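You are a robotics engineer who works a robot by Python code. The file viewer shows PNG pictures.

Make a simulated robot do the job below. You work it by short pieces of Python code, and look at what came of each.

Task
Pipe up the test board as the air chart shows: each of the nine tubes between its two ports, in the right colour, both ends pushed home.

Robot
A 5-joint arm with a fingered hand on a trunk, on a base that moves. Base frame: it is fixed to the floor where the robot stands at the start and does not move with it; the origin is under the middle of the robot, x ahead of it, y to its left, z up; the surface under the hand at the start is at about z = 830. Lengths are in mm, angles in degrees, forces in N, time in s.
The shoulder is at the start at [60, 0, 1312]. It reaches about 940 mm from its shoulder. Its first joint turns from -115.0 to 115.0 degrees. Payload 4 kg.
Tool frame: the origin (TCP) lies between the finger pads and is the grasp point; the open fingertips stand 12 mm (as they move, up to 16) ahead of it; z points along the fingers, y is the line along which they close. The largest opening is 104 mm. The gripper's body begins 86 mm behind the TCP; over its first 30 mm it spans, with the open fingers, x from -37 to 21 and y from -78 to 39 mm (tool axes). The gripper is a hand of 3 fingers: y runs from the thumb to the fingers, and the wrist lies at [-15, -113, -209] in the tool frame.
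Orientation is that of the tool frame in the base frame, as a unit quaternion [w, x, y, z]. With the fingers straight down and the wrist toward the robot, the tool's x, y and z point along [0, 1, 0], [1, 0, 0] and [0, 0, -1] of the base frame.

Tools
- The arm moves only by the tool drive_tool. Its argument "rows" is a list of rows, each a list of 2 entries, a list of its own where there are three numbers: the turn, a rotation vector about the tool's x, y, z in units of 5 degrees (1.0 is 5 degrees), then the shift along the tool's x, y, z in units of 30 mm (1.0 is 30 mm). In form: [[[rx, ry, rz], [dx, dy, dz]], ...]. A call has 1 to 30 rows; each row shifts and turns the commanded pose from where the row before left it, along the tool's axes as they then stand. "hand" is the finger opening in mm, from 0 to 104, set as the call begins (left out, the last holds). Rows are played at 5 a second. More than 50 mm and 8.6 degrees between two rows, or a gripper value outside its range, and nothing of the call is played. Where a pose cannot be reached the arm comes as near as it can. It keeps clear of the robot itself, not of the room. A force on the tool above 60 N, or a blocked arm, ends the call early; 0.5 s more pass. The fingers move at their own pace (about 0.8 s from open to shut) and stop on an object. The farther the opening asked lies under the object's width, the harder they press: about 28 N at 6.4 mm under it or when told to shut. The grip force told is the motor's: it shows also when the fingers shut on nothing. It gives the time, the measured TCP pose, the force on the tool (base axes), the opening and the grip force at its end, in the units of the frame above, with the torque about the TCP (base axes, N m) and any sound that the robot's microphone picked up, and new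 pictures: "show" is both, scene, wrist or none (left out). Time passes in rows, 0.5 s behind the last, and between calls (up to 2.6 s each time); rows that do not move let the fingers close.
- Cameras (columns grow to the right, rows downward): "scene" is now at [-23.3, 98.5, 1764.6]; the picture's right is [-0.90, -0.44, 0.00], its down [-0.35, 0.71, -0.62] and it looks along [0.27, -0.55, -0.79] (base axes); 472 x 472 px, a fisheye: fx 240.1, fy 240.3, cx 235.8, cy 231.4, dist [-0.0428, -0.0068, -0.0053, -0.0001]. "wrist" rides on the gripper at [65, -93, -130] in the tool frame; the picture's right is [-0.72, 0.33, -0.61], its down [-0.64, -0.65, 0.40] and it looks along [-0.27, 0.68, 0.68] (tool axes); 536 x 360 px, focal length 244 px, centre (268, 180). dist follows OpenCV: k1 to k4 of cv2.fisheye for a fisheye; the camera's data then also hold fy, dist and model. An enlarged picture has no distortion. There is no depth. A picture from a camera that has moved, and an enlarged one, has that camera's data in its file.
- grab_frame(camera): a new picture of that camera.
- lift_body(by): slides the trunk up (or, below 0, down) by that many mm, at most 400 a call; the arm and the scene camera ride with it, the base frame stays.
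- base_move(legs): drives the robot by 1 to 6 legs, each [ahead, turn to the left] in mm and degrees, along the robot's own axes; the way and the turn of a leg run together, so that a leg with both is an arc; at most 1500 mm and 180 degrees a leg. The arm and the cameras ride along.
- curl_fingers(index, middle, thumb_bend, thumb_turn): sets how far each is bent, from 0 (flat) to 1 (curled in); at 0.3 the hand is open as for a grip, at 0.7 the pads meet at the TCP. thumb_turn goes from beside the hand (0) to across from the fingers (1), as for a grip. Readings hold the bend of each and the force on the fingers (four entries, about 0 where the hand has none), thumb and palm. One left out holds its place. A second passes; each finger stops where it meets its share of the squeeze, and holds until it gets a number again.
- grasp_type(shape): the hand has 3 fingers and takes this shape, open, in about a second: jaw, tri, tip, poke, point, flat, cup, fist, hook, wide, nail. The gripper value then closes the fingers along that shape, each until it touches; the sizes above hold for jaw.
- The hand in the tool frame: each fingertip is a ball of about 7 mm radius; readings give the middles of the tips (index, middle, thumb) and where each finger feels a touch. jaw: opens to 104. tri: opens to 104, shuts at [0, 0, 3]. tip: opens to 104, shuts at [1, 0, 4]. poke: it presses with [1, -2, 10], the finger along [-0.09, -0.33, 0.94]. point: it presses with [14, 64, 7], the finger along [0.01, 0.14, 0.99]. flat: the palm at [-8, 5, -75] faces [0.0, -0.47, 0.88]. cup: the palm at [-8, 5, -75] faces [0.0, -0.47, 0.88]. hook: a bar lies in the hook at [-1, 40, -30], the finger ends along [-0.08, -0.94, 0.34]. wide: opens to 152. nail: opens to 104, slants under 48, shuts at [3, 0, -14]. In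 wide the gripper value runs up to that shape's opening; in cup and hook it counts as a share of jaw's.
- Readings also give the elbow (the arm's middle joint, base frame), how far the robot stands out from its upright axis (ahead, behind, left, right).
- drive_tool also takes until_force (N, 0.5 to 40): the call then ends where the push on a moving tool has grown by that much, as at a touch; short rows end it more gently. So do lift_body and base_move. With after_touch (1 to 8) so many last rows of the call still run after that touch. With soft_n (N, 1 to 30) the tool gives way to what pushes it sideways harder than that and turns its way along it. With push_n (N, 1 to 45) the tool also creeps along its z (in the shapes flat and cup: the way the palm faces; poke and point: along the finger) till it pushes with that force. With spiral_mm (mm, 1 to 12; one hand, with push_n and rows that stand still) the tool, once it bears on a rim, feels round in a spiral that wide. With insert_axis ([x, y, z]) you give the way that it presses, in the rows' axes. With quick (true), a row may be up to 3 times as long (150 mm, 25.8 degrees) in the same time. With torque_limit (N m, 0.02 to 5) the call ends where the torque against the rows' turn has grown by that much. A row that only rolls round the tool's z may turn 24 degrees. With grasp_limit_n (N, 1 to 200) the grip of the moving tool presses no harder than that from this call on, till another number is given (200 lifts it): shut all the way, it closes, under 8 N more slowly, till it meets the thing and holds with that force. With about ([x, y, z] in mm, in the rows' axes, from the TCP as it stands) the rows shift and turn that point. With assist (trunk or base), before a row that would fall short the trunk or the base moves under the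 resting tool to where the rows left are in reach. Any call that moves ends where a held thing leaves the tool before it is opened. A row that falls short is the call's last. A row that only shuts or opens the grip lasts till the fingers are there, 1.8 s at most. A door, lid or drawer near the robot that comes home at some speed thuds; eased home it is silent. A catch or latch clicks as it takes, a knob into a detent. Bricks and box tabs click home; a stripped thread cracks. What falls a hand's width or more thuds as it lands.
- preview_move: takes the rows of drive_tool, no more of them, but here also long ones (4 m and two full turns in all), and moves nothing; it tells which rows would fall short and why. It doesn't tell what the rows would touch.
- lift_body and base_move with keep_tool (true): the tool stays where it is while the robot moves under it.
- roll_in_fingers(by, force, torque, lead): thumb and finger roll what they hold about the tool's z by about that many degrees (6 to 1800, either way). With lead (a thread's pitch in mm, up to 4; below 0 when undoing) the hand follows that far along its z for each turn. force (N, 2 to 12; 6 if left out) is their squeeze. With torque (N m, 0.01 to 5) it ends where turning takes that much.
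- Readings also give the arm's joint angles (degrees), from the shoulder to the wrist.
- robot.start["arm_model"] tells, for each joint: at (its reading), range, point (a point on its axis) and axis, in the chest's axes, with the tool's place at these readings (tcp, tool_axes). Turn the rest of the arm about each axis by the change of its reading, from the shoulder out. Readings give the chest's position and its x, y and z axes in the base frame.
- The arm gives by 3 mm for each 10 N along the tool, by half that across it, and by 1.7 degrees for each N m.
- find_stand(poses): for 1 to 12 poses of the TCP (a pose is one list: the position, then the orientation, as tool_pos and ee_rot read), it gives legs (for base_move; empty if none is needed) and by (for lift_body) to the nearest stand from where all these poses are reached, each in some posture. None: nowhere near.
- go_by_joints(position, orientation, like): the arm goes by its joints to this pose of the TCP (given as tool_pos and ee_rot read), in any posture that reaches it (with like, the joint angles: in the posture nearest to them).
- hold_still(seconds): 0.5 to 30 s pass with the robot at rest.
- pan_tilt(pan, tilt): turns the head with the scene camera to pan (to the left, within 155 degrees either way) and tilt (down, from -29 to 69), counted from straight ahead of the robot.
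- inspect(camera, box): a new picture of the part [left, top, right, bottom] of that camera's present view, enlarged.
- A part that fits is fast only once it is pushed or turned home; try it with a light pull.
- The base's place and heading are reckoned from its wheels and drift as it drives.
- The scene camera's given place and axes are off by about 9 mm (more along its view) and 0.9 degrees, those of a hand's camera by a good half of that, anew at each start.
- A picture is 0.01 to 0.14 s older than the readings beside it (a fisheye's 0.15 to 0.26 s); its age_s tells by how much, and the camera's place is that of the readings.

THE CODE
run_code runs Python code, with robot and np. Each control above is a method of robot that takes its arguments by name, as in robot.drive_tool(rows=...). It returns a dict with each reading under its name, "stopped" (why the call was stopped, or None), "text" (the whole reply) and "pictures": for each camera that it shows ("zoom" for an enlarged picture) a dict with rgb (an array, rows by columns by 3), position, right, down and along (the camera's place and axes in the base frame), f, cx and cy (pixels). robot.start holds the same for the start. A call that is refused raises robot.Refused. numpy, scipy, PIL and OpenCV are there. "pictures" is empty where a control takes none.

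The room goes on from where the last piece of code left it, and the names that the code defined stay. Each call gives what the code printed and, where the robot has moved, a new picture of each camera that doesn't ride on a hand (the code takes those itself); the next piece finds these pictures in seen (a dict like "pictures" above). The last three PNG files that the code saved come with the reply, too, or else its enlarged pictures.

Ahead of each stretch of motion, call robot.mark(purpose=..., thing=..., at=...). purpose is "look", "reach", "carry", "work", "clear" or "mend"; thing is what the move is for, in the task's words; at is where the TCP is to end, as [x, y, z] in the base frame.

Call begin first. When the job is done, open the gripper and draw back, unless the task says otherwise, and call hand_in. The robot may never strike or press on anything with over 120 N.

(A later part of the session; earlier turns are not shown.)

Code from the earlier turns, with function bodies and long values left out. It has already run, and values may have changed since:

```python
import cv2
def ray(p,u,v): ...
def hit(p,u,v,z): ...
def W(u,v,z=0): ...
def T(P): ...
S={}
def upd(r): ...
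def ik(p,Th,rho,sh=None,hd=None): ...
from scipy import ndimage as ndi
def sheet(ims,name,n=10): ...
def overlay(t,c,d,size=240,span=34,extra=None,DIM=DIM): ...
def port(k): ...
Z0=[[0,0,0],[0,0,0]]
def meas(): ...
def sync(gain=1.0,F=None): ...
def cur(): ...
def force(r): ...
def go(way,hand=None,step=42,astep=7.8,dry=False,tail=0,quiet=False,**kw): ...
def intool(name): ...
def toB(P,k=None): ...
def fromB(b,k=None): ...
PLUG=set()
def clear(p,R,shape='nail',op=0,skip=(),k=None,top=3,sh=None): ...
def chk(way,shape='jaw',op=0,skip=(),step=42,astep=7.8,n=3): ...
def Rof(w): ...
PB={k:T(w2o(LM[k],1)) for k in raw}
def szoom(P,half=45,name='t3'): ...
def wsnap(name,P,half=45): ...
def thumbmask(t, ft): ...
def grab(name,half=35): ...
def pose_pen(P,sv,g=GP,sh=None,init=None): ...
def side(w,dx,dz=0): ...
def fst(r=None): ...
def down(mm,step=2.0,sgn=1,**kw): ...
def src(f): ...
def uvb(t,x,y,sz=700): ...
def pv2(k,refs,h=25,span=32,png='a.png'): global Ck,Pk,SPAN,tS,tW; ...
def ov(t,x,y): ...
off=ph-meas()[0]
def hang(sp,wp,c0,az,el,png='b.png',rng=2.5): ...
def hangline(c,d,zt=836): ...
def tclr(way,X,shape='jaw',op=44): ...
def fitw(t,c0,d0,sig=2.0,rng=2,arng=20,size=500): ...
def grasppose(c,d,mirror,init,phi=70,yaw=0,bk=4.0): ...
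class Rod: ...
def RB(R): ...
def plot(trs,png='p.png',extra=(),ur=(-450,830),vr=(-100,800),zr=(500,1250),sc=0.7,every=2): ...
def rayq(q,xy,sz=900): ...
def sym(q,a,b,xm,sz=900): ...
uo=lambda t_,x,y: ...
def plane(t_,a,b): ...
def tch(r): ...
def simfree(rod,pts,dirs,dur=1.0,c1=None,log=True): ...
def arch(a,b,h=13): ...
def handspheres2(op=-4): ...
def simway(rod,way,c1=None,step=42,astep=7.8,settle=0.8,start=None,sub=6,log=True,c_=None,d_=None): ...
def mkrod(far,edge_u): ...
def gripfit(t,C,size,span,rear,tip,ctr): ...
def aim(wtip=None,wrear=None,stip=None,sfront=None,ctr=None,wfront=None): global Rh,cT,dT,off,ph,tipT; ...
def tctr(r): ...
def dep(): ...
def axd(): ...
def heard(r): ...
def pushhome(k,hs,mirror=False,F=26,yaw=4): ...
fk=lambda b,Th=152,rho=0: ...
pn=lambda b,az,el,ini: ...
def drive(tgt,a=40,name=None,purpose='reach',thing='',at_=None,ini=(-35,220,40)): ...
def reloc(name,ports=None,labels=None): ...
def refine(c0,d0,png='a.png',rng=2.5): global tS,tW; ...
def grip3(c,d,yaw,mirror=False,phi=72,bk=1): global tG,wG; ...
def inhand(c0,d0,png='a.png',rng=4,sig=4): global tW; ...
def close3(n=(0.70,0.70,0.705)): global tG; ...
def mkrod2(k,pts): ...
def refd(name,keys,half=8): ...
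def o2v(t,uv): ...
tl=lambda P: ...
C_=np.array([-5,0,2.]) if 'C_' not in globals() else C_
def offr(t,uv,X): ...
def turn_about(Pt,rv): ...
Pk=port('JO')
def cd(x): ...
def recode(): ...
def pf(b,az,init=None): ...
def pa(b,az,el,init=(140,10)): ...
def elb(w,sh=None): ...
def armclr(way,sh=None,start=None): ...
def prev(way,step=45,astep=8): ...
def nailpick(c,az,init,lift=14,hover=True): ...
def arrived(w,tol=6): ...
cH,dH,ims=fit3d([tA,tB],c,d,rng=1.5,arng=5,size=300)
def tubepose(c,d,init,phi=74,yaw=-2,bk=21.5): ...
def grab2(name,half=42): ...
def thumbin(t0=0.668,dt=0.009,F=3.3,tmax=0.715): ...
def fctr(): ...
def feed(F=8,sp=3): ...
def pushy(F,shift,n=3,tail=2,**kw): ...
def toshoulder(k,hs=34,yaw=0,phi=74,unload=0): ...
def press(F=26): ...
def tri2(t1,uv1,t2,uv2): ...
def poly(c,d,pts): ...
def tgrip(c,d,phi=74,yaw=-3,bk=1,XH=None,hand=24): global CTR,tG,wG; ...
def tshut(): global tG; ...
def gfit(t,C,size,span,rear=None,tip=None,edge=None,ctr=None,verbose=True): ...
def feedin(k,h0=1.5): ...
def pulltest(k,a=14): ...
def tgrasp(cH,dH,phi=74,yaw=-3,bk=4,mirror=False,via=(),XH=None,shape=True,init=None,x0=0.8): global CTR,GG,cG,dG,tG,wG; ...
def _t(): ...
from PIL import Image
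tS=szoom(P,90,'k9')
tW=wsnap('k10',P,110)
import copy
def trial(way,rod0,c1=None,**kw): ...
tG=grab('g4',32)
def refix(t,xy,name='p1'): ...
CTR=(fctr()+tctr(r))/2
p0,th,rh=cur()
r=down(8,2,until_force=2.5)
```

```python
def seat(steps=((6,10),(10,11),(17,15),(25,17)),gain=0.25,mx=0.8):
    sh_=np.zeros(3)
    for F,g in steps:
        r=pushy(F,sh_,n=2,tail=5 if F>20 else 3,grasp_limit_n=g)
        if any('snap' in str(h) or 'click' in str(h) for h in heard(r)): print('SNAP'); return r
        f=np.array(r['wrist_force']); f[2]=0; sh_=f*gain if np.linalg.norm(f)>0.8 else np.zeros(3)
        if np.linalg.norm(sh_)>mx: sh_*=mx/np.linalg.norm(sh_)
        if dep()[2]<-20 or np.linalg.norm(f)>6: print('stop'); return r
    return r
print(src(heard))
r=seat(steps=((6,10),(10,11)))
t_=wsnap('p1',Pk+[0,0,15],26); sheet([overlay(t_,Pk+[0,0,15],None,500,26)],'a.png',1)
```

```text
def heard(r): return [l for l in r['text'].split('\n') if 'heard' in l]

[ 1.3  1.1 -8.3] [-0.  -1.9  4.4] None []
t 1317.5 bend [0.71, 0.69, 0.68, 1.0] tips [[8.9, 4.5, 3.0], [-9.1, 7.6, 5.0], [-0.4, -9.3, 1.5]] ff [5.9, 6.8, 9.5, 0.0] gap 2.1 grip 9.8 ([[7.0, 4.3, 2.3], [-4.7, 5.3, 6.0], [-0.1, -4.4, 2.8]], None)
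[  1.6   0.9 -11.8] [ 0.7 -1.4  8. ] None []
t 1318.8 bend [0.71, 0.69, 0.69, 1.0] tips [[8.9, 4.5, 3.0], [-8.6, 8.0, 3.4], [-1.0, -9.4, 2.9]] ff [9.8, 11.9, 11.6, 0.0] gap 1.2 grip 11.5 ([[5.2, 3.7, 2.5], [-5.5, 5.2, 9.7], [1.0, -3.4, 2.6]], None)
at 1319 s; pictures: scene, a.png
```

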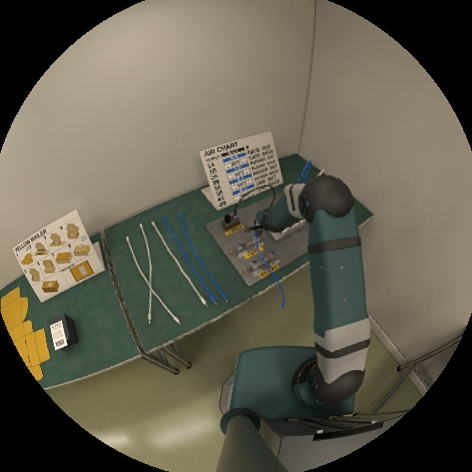

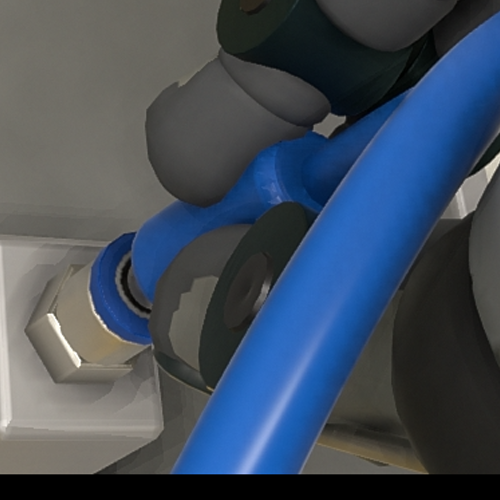

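```python
r=seat(steps=((17,15),(25,17)))
t_=wsnap('p1',Pk+[0,0,15],26); sheet([overlay(t_,Pk+[0,0,15],None,500,26)],'a.png',1)
```

```text
[  1.1  -0.6 -15.3] [-0.6 -3.7 15.1] None []
t 1320.0 bend [0.71, 0.7, 0.69, 1.0] tips [[9.1, 5.0, 2.9], [-9.2, 7.3, 4.0], [-0.7, -7.1, 1.4]] ff [12.6, 12.9, 15.6, 0.0] gap 1.7 grip 14.5 ([[7.6, 4.4, 2.6], [-5.6, 4.3, 9.6], [0.9, -1.1, 2.5]], None)
[  3.1   0.3 -20.4] [-0.5 -4.8 23.5] None ['heard: snap']
t 1321.6 bend [0.7, 0.7, 0.69, 1.0] tips [[10.2, 5.3, 3.4], [-8.1, 5.5, 2.6], [-0.7, -7.1, 1.4]] ff [21.6, 22.9, 19.3, 0.0] gap 1.6 grip 17.1 ([[7.9, 5.0, 3.9], [-3.9, 3.8, 9.0], [-0.1, -1.5, 1.7]], None)
SNAP
at 1322 s; pictures: scene, a.png
```

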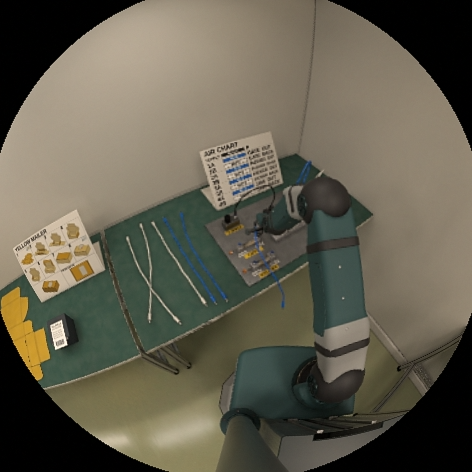

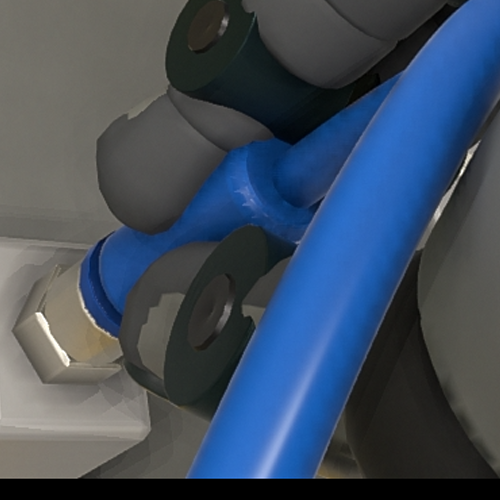

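```python
im=pulltest('GO'); t2=szoom(fromB([150,220,850]),260,'k11')
sheet([cv2.resize(im,(700,700)),cv2.resize(np.asarray(t2['rgb']),(700,700),interpolation=cv2.INTER_CUBIC)],'a.png',2); print(toB(S['p']),cur()[1:])
```

```text
pull dz 1.1 [0.1 0.2 0.4] None
pull dz 1.5 [-0.1 -0.4 -1.9] stopped in row 3: the force on the tool changed by as much as was asked; the commanded pose now lies on the row's line, as far along as the tool got
t 1324.0 bend [0.7, 0.7, 0.69, 1.0] tips [[10.2, 5.3, 3.4], [-8.9, 6.3, 4.2], [-0.7, -7.1, 1.4]] ff [13.3, 13.0, 9.1, 0.1] gap 1.2 grip 12.2 ([[6.2, 5.9, 3.5], [-4.9, 4.2, 9.2], [-0.3, -1.9, 1.6]], "stopped in row 3: the force on the tool changed by as much as was asked; the commanded pose now lies on the row's line, as far along as the tool got")
[140.3917795  406.42301079 898.7       ] (np.float64(140.3300444924381), np.float64(9.394700387317002))
at 1324 s; pictures: scene, a.png
```

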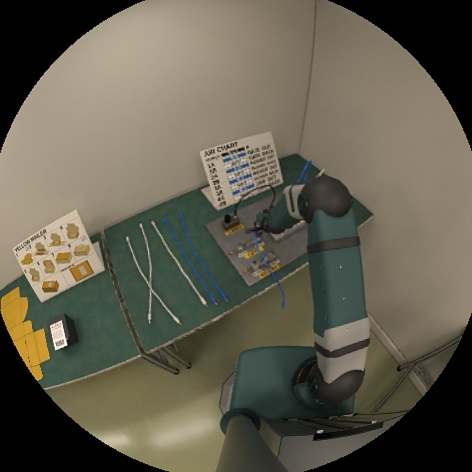

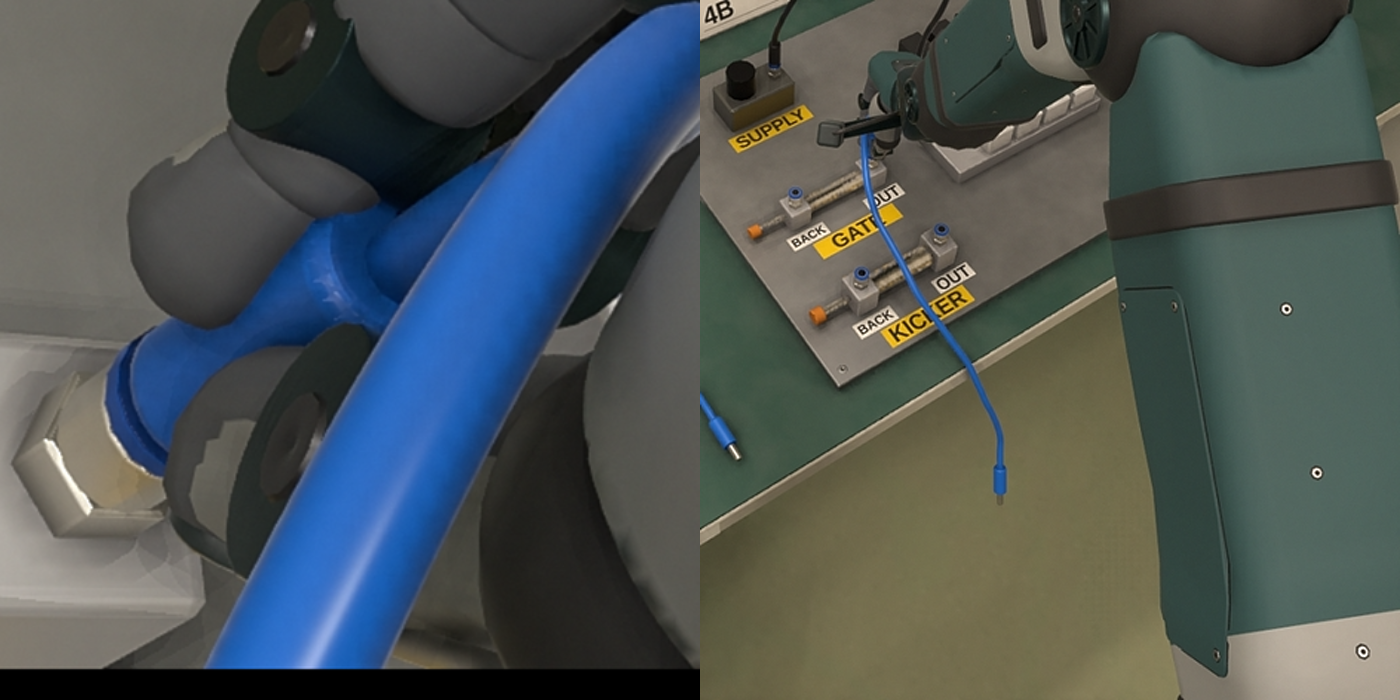

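```python
PLUG.add('GO'); sync(); w0=cur()
way=[side(w0,28),(fromB([195,365,935]),142,5),(fromB([235,250,950]),148,0),(fromB([235,110,890]),155,-5),(fromB([205,75,790]),155,0)]
chk(way,'jaw',34,skip=('GO',)); armclr(way); assert prev(way)
robot.mark(purpose='clear',thing='tube at GATE OUT',at=[float(x) for x in way[1][0]])
r=upd(robot.drive_tool(rows=[Z0]*2,hand=34,grasp_limit_n=200))
r=go(way[:2],step=20,quiet=True); print(r['stopped'],T(force(r)).round(1))
t2=szoom(fromB([150,330,900]),200,'k11'); tw=robot.grab_frame(camera='wrist')['pictures']['wrist']
sheet([cv2.resize(np.asarray(t2['rgb']),(700,700),interpolation=cv2.INTER_CUBIC),cv2.resize(np.asarray(tw['rgb']),(700,700),interpolation=cv2.INTER_CUBIC)],'a.png',2)
```

```text
13 rows; least [(26.1, 'index-gate', 0), (39.2, 'middle-1B', 1), (40.8, 'middle-1B', 2)] IK bad [] q end [ 13.  53. 129. -27.  -0.]
arm clearance [(197, [205.0, 75.0, 790.0]), (201, [163.0, 392.0, 896.0])]
12 every row is in reach
None [0.2 0.2 0.6]
at 1327 s; pictures: scene, a.png
```

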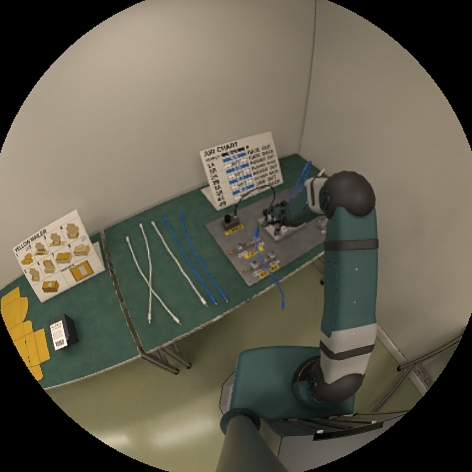

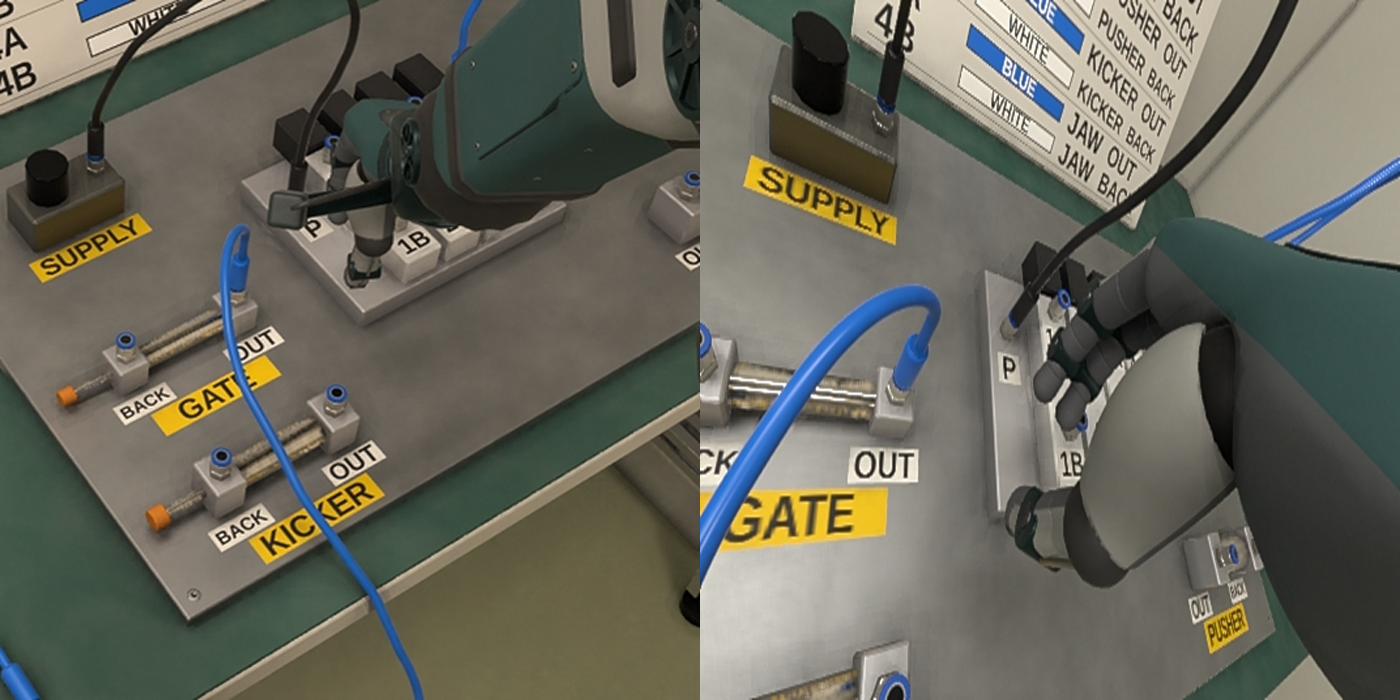

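```python
robot.mark(purpose='reach',thing='blue tube, second end (for 1A)',at=[float(x) for x in fromB([125,135,700])])
r=go(way[2:],quiet=True); print(r['stopped'],arrived(way[-1]))
def look(b,hs=90,hw=110):
    global tS,tW
    P=fromB(b); tS=szoom(P,hs,'k9'); tW=wsnap('k10',P,hw)
    sheet([cv2.resize(np.asarray(tS['rgb']),(700,700),interpolation=cv2.INTER_CUBIC),cv2.resize(np.asarray(tW['rgb']),(700,700),interpolation=cv2.INTER_CUBIC)],'a.png',2)
look([115,135,710],100,100)
```

```text
None True
at 1329 s; pictures: scene, a.png
```

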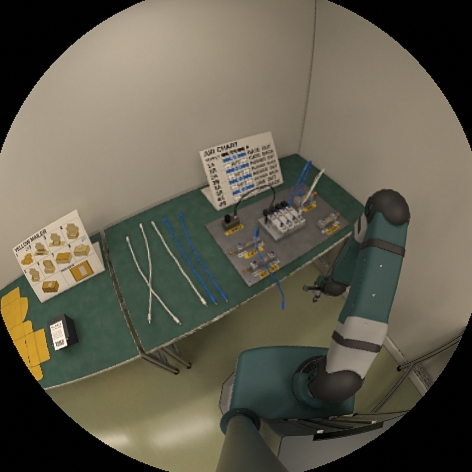

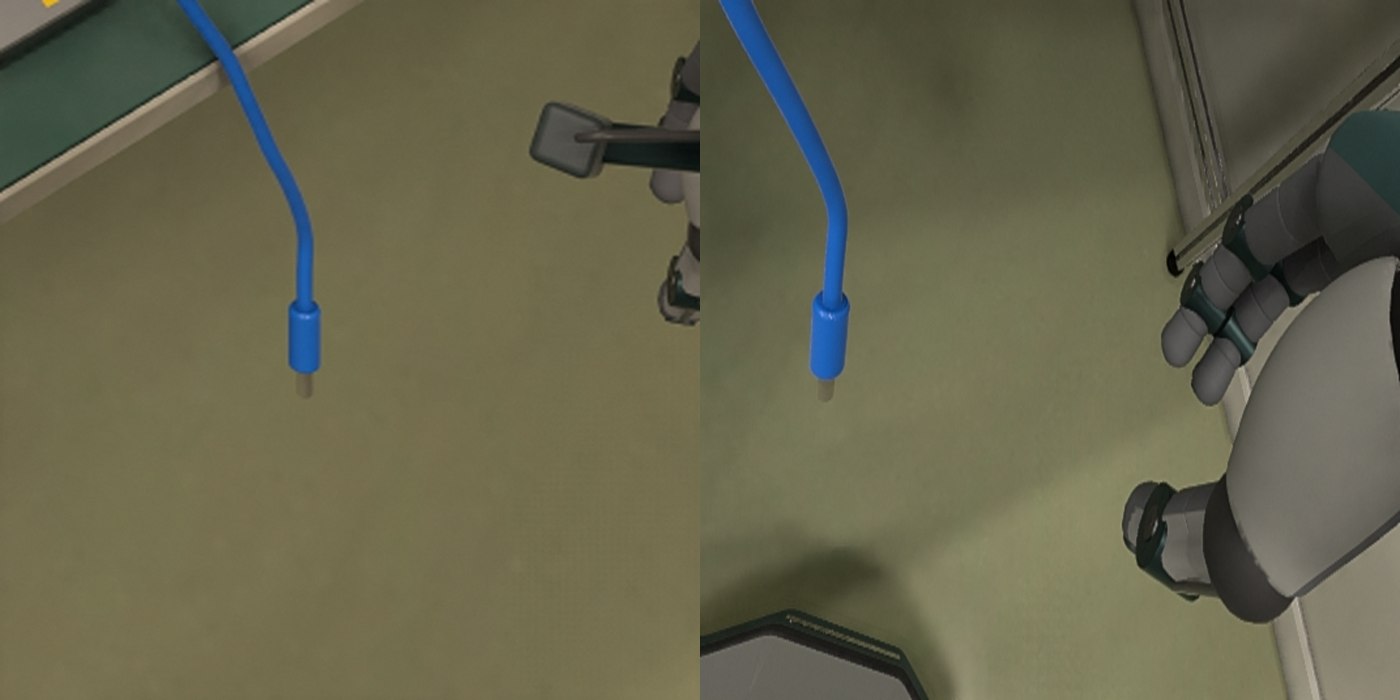

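```python
cH,dH=hang([(305,393),(305,367),(304,307)],[(825,397),(827,370),(832,303)],[90,100,730],-100,-50)
XH=hangline(cH,dH); print(toB(XH[::4]).round())
for phi,yaw in ((74,-3),(70,-3),(66,-3)):
    wG=grasppose(cH,dH,False,cur()[1:],phi=phi,yaw=yaw,bk=-2); print(np.round(wG[1:]),ik(*wG).round(),clear(wG[0],Rof(wG),'jaw',30,top=2)); tclr([side(wG,36),wG],XH,op=28)
```

```text
B [106.5 143.  701. ] az,el [-118.  -57.] tip [100.6 130.2 679.2] cost 3.7
B [106.6 143.3 700.7] az,el [-118.   -59.3] scores [np.float64(1.18), np.float64(1.12)]
[[100. 132. 678.]
 [110. 150. 714.]
 [115. 159. 743.]
 [119. 167. 772.]
 [123. 174. 799.]
 [128. 184. 820.]
 [135. 198. 833.]
 [159. 242. 836.]]
[168.  15.] [ -3.  67. 115. -14.  15.] [('palm-table', 12.7), ('palm-board', 60.0)]
tube clearance [(-1.9, 'palm', 12), (5.3, 'palm', 11), (20.1, 'palm', 10)] of 13
[166.  20.] [ -3.  67. 116. -17.  20.] [('palm-table', 19.4), ('cam-board', 64.8)]
tube clearance [(3.6, 'palm', 12), (10.8, 'palm', 11), (21.7, 'index', 10)] of 13
[165.  25.] [ -2.  68. 118. -21.  25.] [('palm-table', 26.1), ('cam-board', 66.5)]
tube clearance [(9.4, 'palm', 12), (16.5, 'palm', 11), (22.4, 'index', 10)] of 13
at 1329 s; pictures: b.png
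```

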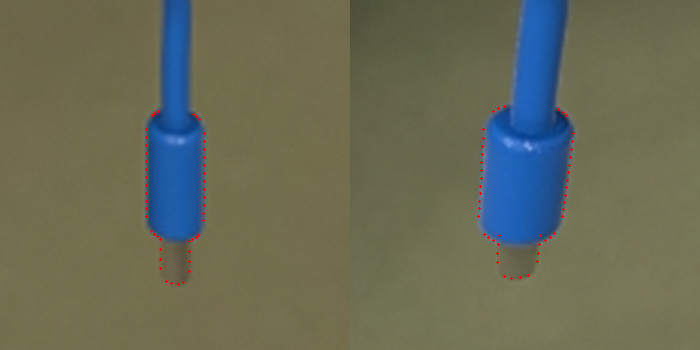

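```python
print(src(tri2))
def t3(s,w):
    a=ray(tS,*uvb(tS,*s)); b=ray(tW,*uvb(tW,w[0]-700,w[1])); oa,ob=tS['position'],tW['position']; x=np.linalg.lstsq(np.c_[a,-b],ob-oa,rcond=None)[0]; A=oa+a*x[0]; B=ob+b*x[1]; print(toB((A+B)/2).round(),np.linalg.norm(A-B).round(1)); return toB((A+B)/2)
def sz_(s,z): return toB(hit(tS,*uvb(tS,*s),z))
k1=t3((303,232),(838,212)); e=sz_((226,52),836); print(e.round())
XH=poly(cH,dH,[k1,(k1+e)/2+[0,-5,5],e,e+[0,60,25]])
for phi,yaw in ((72,-3),(72,-8),(70,-8),(70,-12)):
    wG=grasppose(cH,dH,False,cur()[1:],phi=phi,yaw=yaw,bk=-2); print(phi,yaw,np.round(wG[1:]),ik(*wG).round(),clear(wG[0],Rof(wG),'jaw',30,top=2)); tclr([side(wG,36),wG],XH,op=28)
```

```text
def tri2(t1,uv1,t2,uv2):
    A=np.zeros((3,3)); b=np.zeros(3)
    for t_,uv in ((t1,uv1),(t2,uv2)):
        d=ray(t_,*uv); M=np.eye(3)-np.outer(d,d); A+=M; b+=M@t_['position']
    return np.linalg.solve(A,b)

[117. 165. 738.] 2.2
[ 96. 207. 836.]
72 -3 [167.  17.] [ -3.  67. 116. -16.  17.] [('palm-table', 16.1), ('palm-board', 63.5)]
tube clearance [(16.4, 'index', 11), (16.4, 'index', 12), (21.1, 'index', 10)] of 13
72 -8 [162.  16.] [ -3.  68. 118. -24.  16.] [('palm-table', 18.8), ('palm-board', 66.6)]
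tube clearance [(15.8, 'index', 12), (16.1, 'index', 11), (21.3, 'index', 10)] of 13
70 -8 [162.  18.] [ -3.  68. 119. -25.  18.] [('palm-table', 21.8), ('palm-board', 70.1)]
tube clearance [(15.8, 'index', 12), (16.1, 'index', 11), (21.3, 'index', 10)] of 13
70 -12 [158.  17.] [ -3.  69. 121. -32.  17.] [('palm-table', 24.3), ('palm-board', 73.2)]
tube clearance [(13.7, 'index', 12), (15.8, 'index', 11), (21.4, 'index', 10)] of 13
at 1329 s; pictures: none, as the robot has not moved
```

```python
t_=intool('g2'); t_['occ']=ndi.gaussian_filter(thumbmask(t_,[[9,18,3],[-9,18,3],[0,-19,3]]).astype('float32'),2)
ims=[]
for c0_ in ([0.8,0.8,3.8],[-1,2,7],[-3,5,11]):
    c,d,sc,im=fitw(t_,np.array(c0_,float),np.array([-0.3,-0.05,0.95]),sig=6,rng=3,arng=8,size=400); print(c.round(1),d.round(2),round(sc,2)); ims.append(im)
sheet(ims,'a.png',3)
```

```text
Traceback (most recent call last):
  File "code535", line 1, in <module>
    t_=intool('g2'); t_['occ']=ndi.gaussian_filter(thumbmask(t_,[[9,18,3],[-9,18,3],[0,-19,3]]).astype('float32'),2)
                                                   ~~~~~~~~~^^^^^^^^^^^^^^^^^^^^^^^^^^^^^^^^^^^
  File "code84", line 3, in thumbmask
    e=-ft[2,1]-9; H,Wd=t['rgb'].shape[:2]; m=np.zeros((H,Wd),'uint8')
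       ~~^^^^^
TypeError: list indices must be integers or slices, not tuple
at 1329 s; pictures: none, as the robot has not moved
```

```python
t_=intool('g2'); t_['occ']=ndi.gaussian_filter(thumbmask(t_,np.array([[9,18,3],[-9,18,3],[0,-19,3.]])).astype('float32'),2)
ims=[]
for c0_ in ([0.8,0.8,3.8],[-1,2,7],[-3,5,11]):
    c,d,sc,im=fitw(t_,np.array(c0_,float),np.array([-0.3,-0.05,0.95]),sig=6,rng=3,arng=8,size=400); print(c.round(1),d.round(2),round(sc,2)); ims.append(im)
sheet(ims,'a.png',3)
```

```text
[1.2 4.4 7.3] [-0.34  0.02  0.94] 1.07
[0.3 5.7 9.1] [-0.34  0.01  0.94] 1.11
[-0.8  7.3 11.6] [-0.33 -0.04  0.94] 1.11
at 1329 s; pictures: a.png
```

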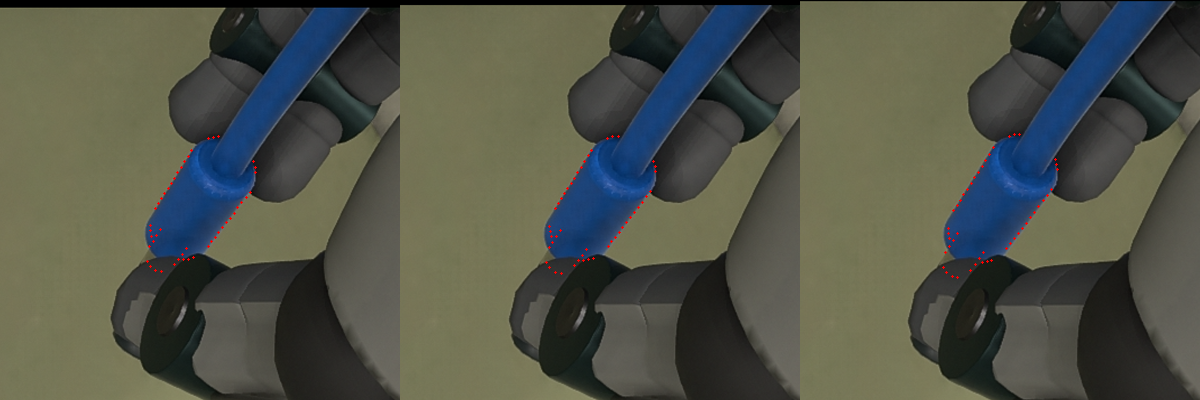

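```python
wG=grasppose(cH,dH,False,cur()[1:],phi=72,yaw=-7,bk=-1)
via=[side(wG,60,10)]
r=tgrasp(cH,dH,phi=72,yaw=-7,bk=-1,via=via,XH=XH,shape=False)
```

```text
[163.  16.] [ -3.  68. 118. -22.  16.] [('palm-table', 17.7)]
5 rows; least [(50.1, 'palm-table', 4), (64.1, 'palm-table', 3), (83.3, 'palm-table', 2)] IK bad [] q end [  2.  68. 119. -24.  16.]
tube clearance [(16.1, 'index', 11), (16.1, 'index', 12), (21.3, 'index', 10)] of 13
5 every row is in reach
wrist [-0.2 -0.4 -0.8] [-117.  -60.] 1.10 scene [-0.   0.2 -0.1] [-117.  -60.] 1.16
err [-0.6  0.6  0.1]
t 1334.3 bend [0.67, 0.68, 0.69, 1.0] tips [[9.6, 11.0, 3.6], [-8.7, 9.0, 3.2], [1.5, -10.0, 2.3]] ff [3.3, 3.3, 6.4, 0.0] gap 5.1 grip 6.9 ([[5.3, 7.0, 1.1], [-5.2, 6.2, 5.9], [-0.6, -3.5, 4.5]], None)
   axis pts [[1.5, 3.5, -1.1], [-1.5, 3.2, 8.8], [-2.2, 1.6, 6.2]]
t 1334.9 bend [0.68, 0.69, 0.69, 1.0] tips [[9.0, 10.0, 3.7], [-8.7, 9.0, 3.2], [1.5, -10.0, 2.3]] ff [3.3, 3.1, 6.2, 0.0] gap 5.1 grip 7.1 ([[4.1, 6.7, 2.4], [-5.2, 4.9, 5.2], [0.8, -2.9, 4.5]], None)
   axis pts [[-0.4, 3.6, 1.2], [-1.8, 0.9, 7.1], [0.3, 2.4, 6.2]]
at 1335 s; pictures: scene, b.png, a.png
```

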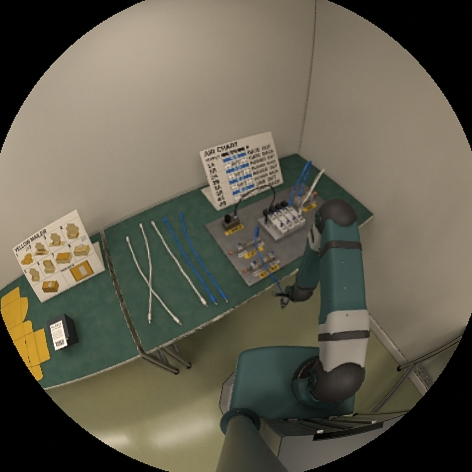

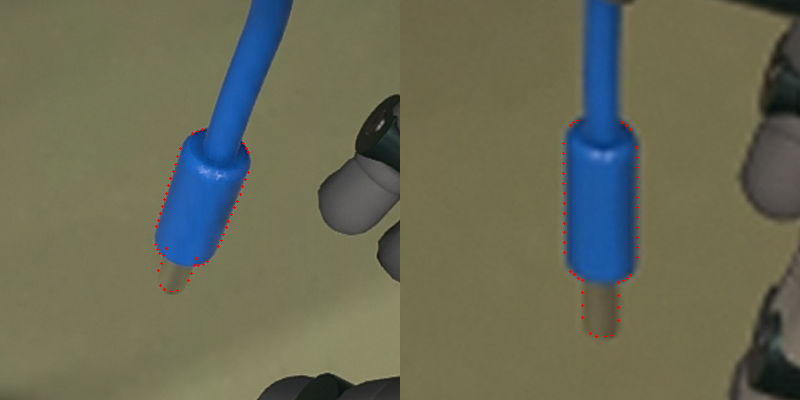

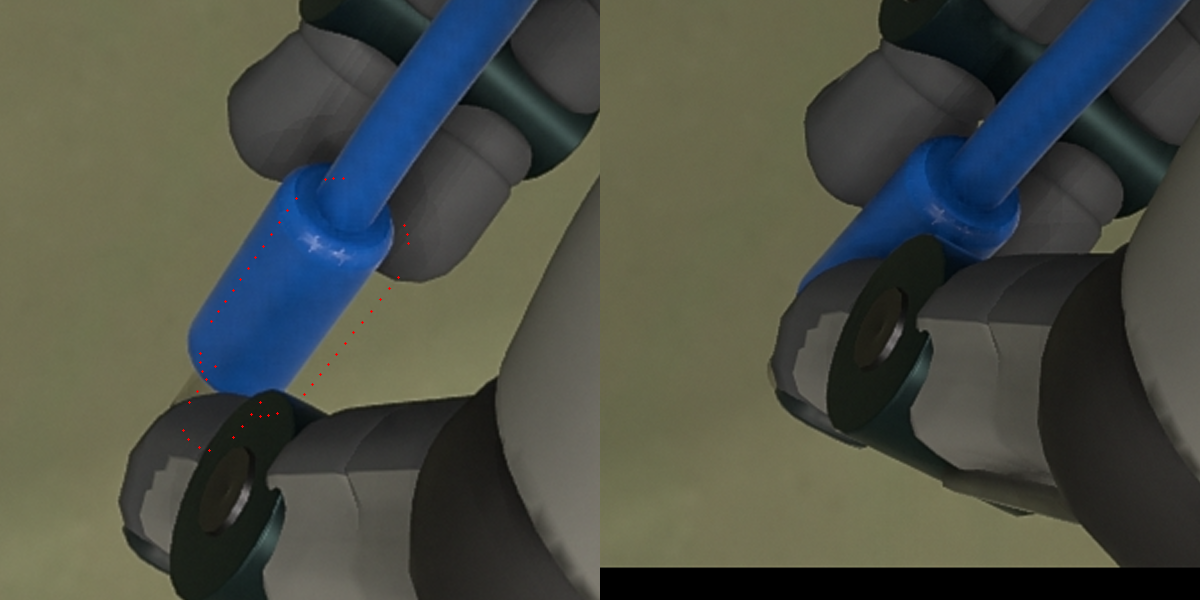

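```python
CTR=(fctr()+tctr(r))/2; print(CTR.round(1)); dT=meas()[1].T@dG
cT,dT=gfit(tG,C_,600,30,rear=(370,190),tip=(192,368)); tipT=cT+26*dT
wP=pose_pen(port('1A')+[0,0,16],dT,tipT,init=(140,10)); print(toB(wP[0]).round(),np.round(wP[1:]),ik(*wP).round(),clear(wP[0],Rof(wP),'jaw',0))
def mkrod2(pts,k):
    p,R=meas(); c=toB(p+R@cT); d=RB(R)@dT; c1=np.array(PB[k])+[0,0,13]
    r_=Rod([c,c-d*40]+list(pts)+[c1+[0,0,35],c1],Lg=110,me=30,N=32)
    for i in range(50): r_.step(c,d,c1,np.array([0,0,-1.]),h=0.05,it=3,damp=10)
    return r_,c1
rod0,c1=mkrod2([(96,200,830),(96,230,860),(125,380,960)],'GO')
wayA=[(fromB([165,110,760]),160,12),(fromB([215,130,880]),152,5),(fromB([255,250,990]),146,0),(fromB([275,400,1000]),140,8),(wP[0]+[0,0,30],wP[1],wP[2]),wP]
chk(wayA,'jaw',0)
rod=copy.deepcopy(rod0); tr=simway(rod,wayA,c1=c1,log=2,step=36); plot(tr,'p.png',ur=(-100,600),vr=(0,700),sc=1)
```

```text
[0.3 2.3 3.5]
c [0.7 2.4 3.8] d [-0.21 -0.1   0.97] tip [-4.6 -0.3 29.1] cost 0.4
[259. 463. 946.] [136.  17.] [-9. 56. 78.  1. 17.] [('thumb-Pt', 11.5), ('thumb-1A', 35.3), ('thumb-P', 35.5)]
17 rows; least [(11.5, 'thumb-Pt', 15), (11.5, 'thumb-Pt', 16), (30.2, 'palm-table', 0)] IK bad [] q end [-9. 56. 78.  1. 17.]
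2 [142. 117. 731.] [162.  14.] end [140. 409. 899.] [112. -89.] pull(x,y) [2. 3.] [[22.0, 15.0, -77.0], [23.0, 15.0, -82.0]]
4 [178. 114. 787.] [158.  10.] end [140. 409. 899.] [151. -89.] pull(x,y) [4. 8.] [[18.0, 19.0, -55.0], [21.0, 23.0, -64.0]]
6 [202. 123. 851.] [154.   7.] end [140. 409. 899.] [177. -89.] pull(x,y) [ 8. 11.] [[18.0, 20.0, -50.0], [21.0, 25.0, -58.0]]
8 [228. 144. 910.] [150.   4.] end [140. 409. 899.] [-161.  -89.] pull(x,y) [3. 7.] [[19.0, 19.0, -60.0], [21.0, 21.0, -65.0]]
10 [242. 189. 959.] [148.   1.] end [140. 409. 899.] [-117.  -89.] pull(x,y) [2. 5.] [[19.0, 19.0, -61.0], [21.0, 21.0, -65.0]]
12 [255. 248. 990.] [146.   0.] end [140. 409. 899.] [-92. -89.] pull(x,y) [2. 7.] [[18.0, 18.0, -56.0], [21.0, 23.0, -64.0]]
14 [270. 315. 997.] [144.   2.] end [140. 409. 899.] [-72. -89.] pull(x,y) [2. 9.] [[19.0, 20.0, -55.0]]
16 [ 276.  383. 1000.] [141.   7.] end [140. 409. 899.] [-63. -88.] pull(x,y) [ 5. 12.] []
18 [264. 448. 989.] [137.  15.] end [140. 409. 899.] [-38. -88.] pull(x,y) [11. 10.] []
20 [259. 463. 946.] [136.  17.] end [140. 409. 899.] [-12. -89.] pull(x,y) [9. 7.] []
22 [259. 463. 946.] [136.  17.] end [140. 409. 899.] [ -5. -89.] pull(x,y) [6. 7.] []
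24 [259. 463. 946.] [136.  17.] end [140. 409. 899.] [-11. -89.] pull(x,y) [6. 7.] []
at 1335 s; pictures: p.png
```

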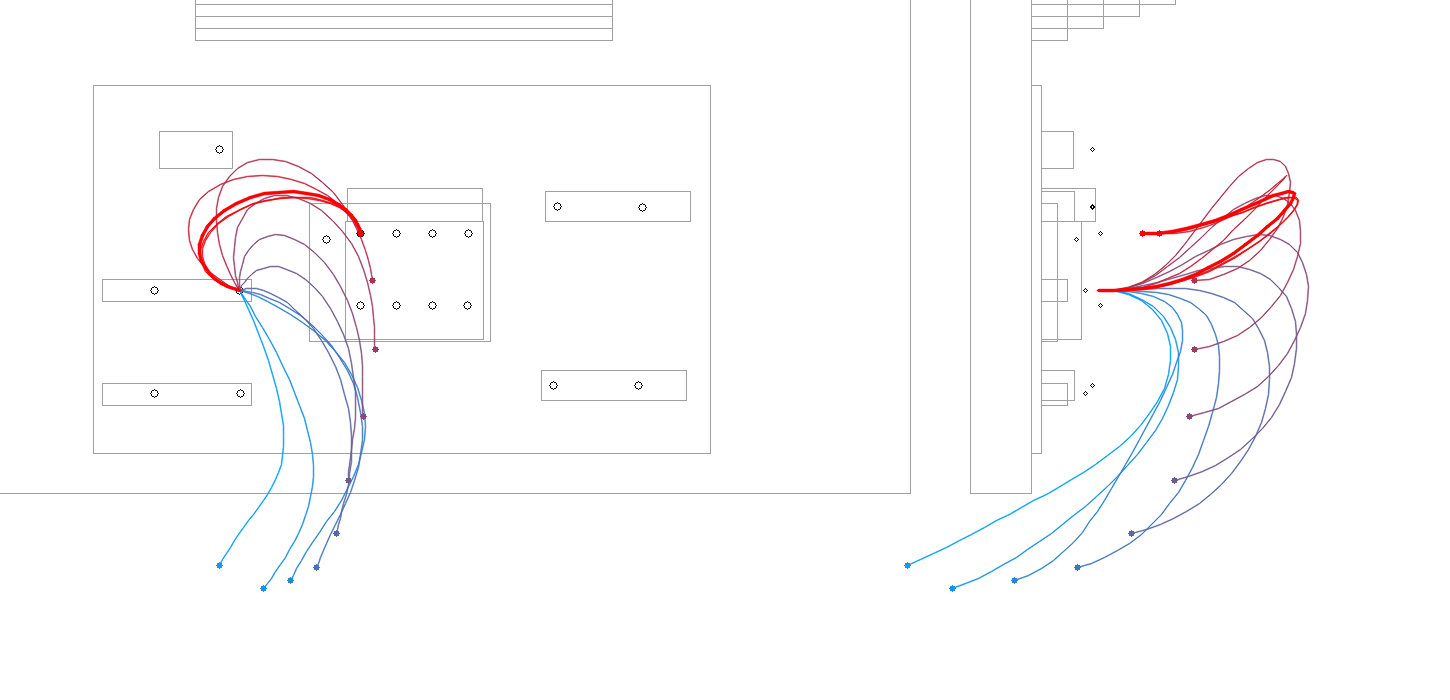

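```python
robot.mark(purpose='carry',thing='blue tube, second end to 1A',at=[float(x) for x in wP[0]])
wayA[0]=(fromB([160,105,755]),160,12); assert prev(wayA,36)
r=go(wayA,step=36,quiet=True); print(r['stopped'],arrived(wayA[-1]),T(force(r)).round(1)); tch(r)
pv2('1A',['1A','2A','1B'],h=22,span=36)
```

```text
20 every row is in reach
None True [ 0.9  0.9 -0.3]
t 1339.4 bend [0.67, 0.68, 0.69, 1.0] tips [[8.7, 10.8, 4.5], [-8.7, 9.0, 3.2], [0.4, -8.8, 3.5]] ff [3.6, 3.2, 4.4, 0.0] gap 3.7 grip 5.0 ([[5.1, 6.6, 2.8], [-3.9, 5.9, 6.8], [0.5, -2.9, 3.3]], None)
   axis pts [[1.6, 2.5, 1.2], [0.1, 3.3, 9.8], [0.6, 2.7, 3.1]]
p1 [[-1.0, 2.2]]
p2 [[-1.7, 0.9], [-1.6, 0.9]]
at 1341 s; pictures: scene, a.png
```

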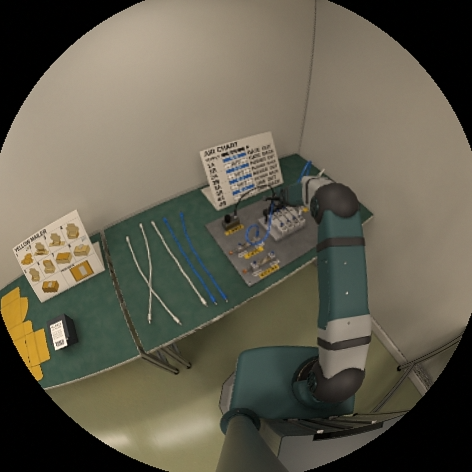

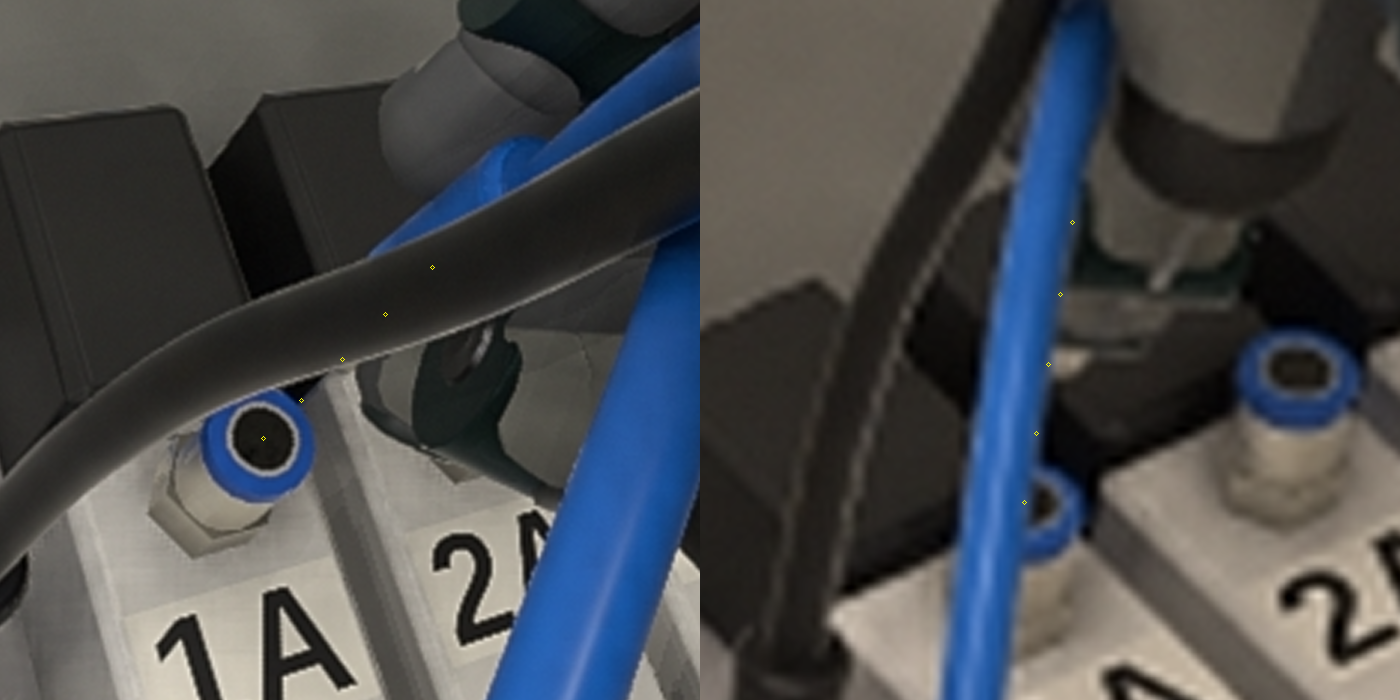

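```python
def wide(b,h=220,png='a.png'):
    t2=szoom(fromB(b),h,'k11'); tw=robot.grab_frame(camera='wrist')['pictures']['wrist']
    A=cv2.resize(np.asarray(t2['rgb']),(720,720),interpolation=cv2.INTER_CUBIC); B=cv2.resize(np.asarray(tw['rgb']),(1072,720),interpolation=cv2.INTER_CUBIC)
    Image.fromarray(np.hstack([A,B]).astype('uint8')).save(png); return t2
t2=wide([190,420,960],200)
```

```text
at 1342 s; pictures: a.png
```

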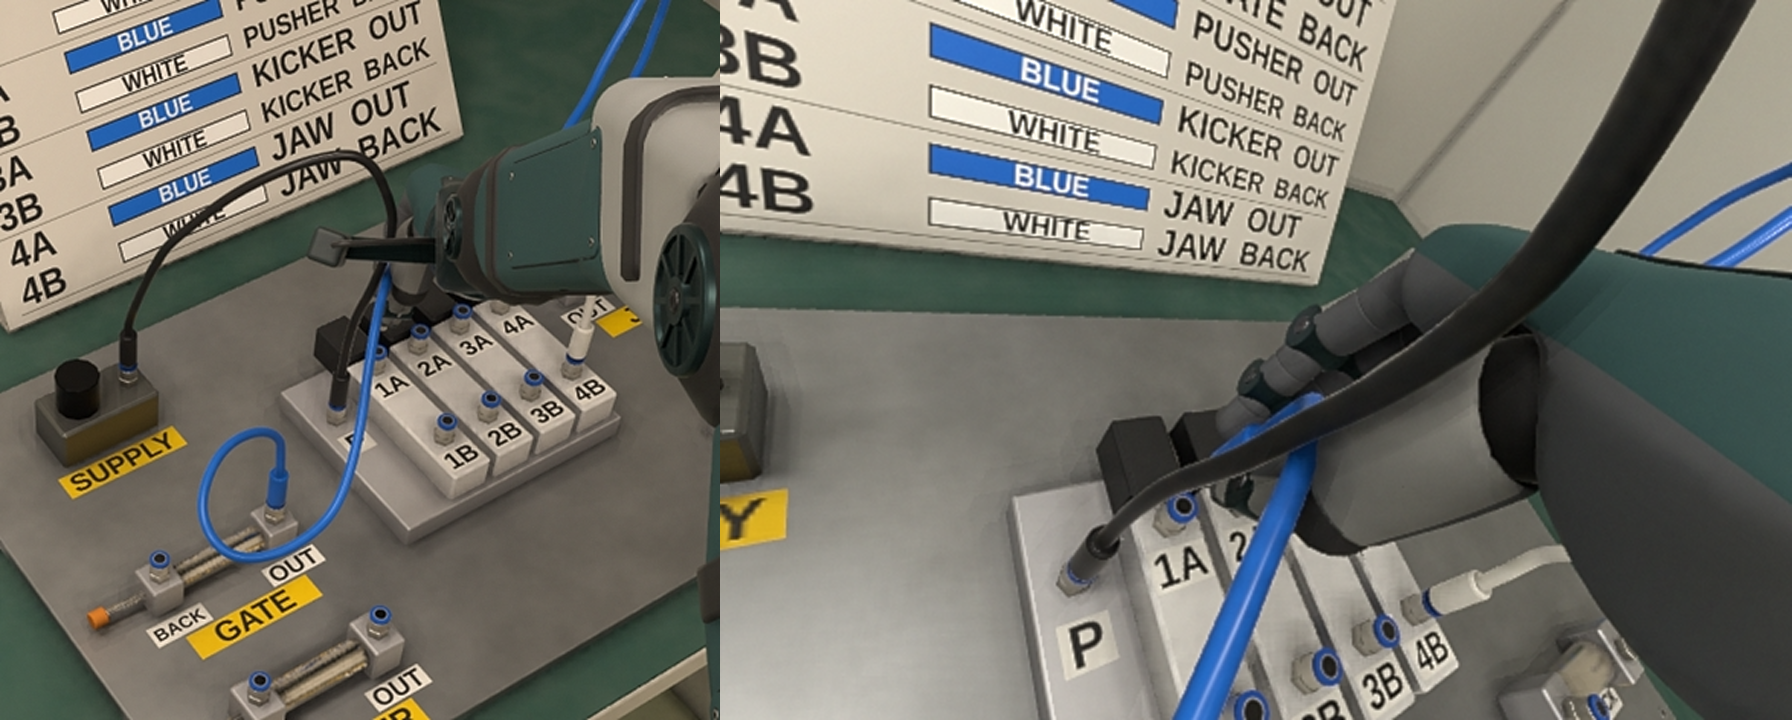

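```python
tG=grab('g4',32); r=upd(robot.hold_still(seconds=0.5)); tch(r); CTR=(fctr()+tctr(r))/2; print(CTR.round(1))
def bright(im,g=0.6): return (255*(np.asarray(im)/255.)**g).astype('uint8')
t_=szoom(Pk+[0,0,22],30,'k12')
sheet([bright(overlay(tG,C_,None,700,30)),bright(overlay(t_,Pk+[0,0,22],None,700,30))],'a.png',2)
```

```text
t 1342.7 bend [0.67, 0.69, 0.69, 1.0] tips [[8.7, 10.8, 4.5], [-8.7, 9.0, 3.2], [0.4, -8.8, 3.5]] ff [3.6, 2.8, 4.3, 0.0] gap 4.4 grip 4.1 ([[5.4, 6.2, 3.8], [-3.7, 5.9, 8.3], [0.4, -2.5, 2.6]], None)
   axis pts [[2.2, 1.7, 3.1], [-0.1, 3.7, 12.0], [0.4, 3.0, 1.8]]
[0.6 2.8 4.4]
at 1343 s; pictures: scene, a.png
```

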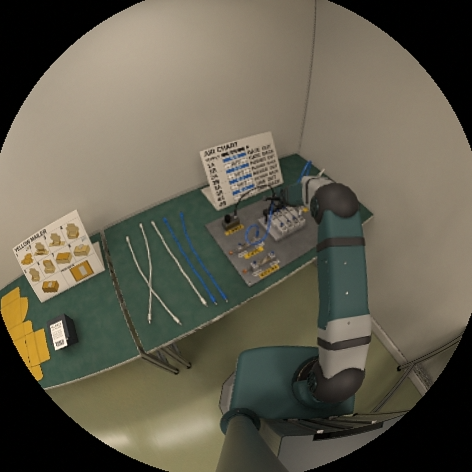

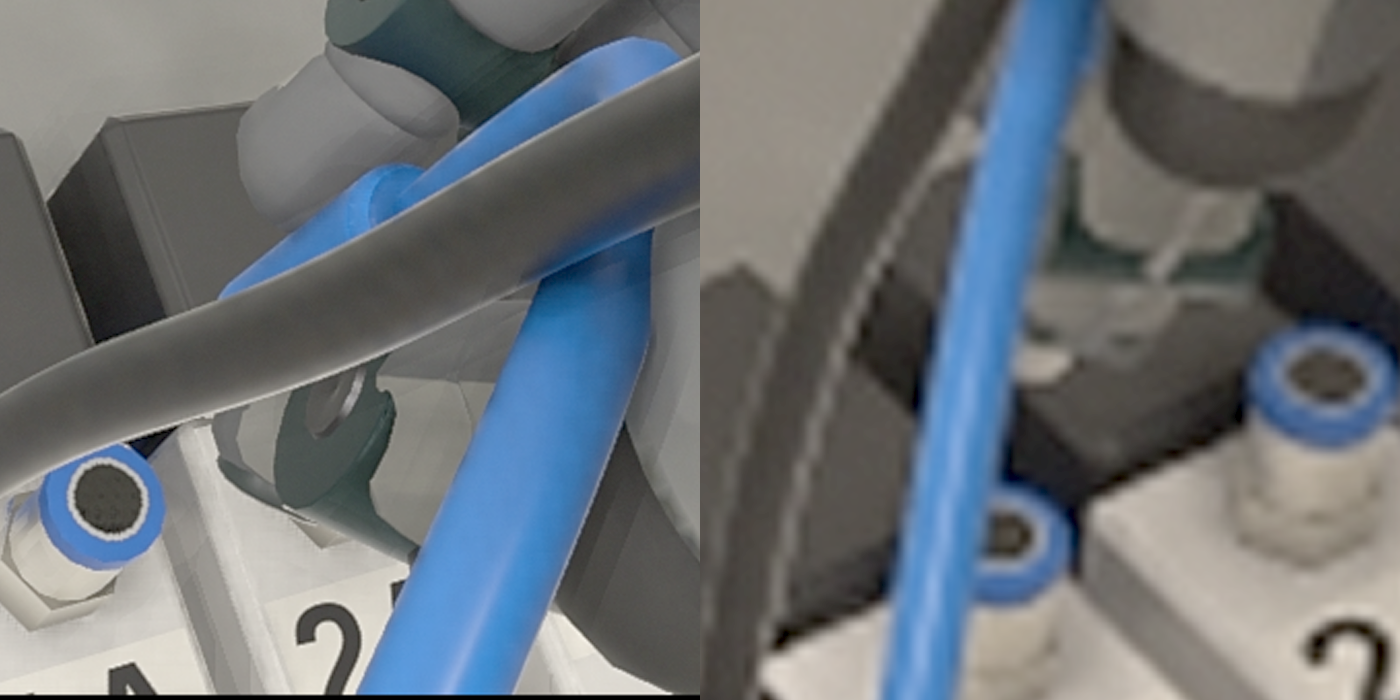

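```python
cT,dT=gfit(tG,C_,700,30,rear=(408,225),edge=((232,284),(352,186))); tipT=cT+26*dT
aim(wrear=(531,186),stip=(1061,355))
```

```text
c [1.5 3.1 7.1] d [-0.12 -0.09  0.99] tip [-1.7  0.6 32.8] cost 3.5
cT [1.7 3.4 5.8] dT [-0.17 -0.    0.99] tip-port [ 4.3  2.2 16.8] lean [ 0.05  0.09 -0.99] off [ 1.8 -1.2  0.4] cost 3.6
at 1343 s; pictures: b.png
```

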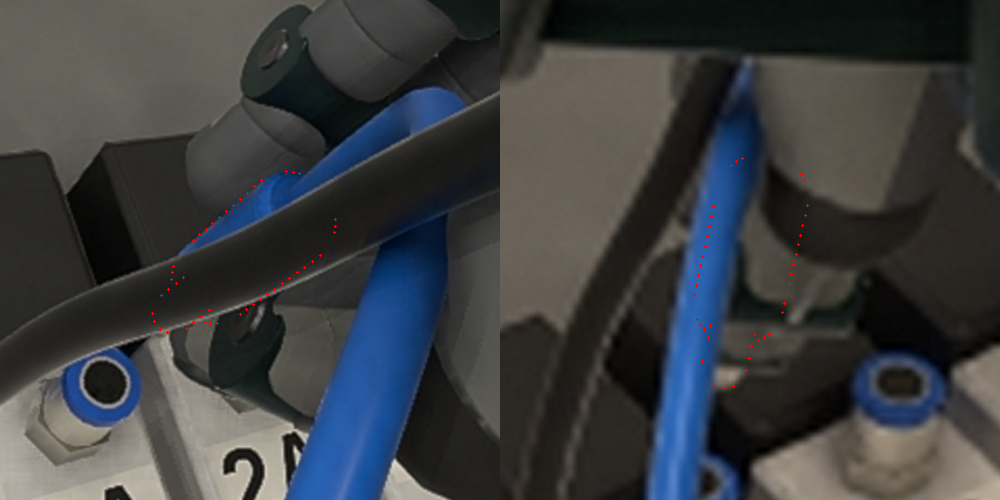

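```python
w=pose_pen(Pk-off+[0,0,4],dT,tipT,init=cur()[1:]); print(np.round(w[1:]),T(w[0]-S['p']).round(1),clear(w[0],Rof(w),'jaw',0))
r=go([w],step=8,astep=5,quiet=True,hand=0,grasp_limit_n=8); tch(r); print(T(force(r)).round(1))
pv2('1A',['1A','2A','1B'],h=12,span=28)
```

```text
[142.  16.] [ -3.2   1.1 -12.5] [('thumb-Pt', 10.6), ('middle-1A', 24.4), ('middle-2A', 26.9)]
t 1344.2 bend [0.66, 0.69, 0.69, 1.0] tips [[8.7, 10.8, 4.5], [-8.7, 9.0, 3.2], [0.4, -7.9, 2.0]] ff [3.7, 3.1, 4.7, 0.0] gap 3.8 grip 5.7 ([[5.0, 7.4, 3.3], [-4.4, 5.9, 8.2], [1.4, -3.3, 2.9]], None)
   axis pts [[1.0, 3.7, 2.0], [-1.1, 3.5, 12.0], [2.6, 2.1, 4.0]]
[ 0.2 -0.2 -0.2]
p1 []
p2 [[-1.7, 0.9], [-1.8, 0.8], [-1.7, 0.7]]
at 1344 s; pictures: scene, a.png
```

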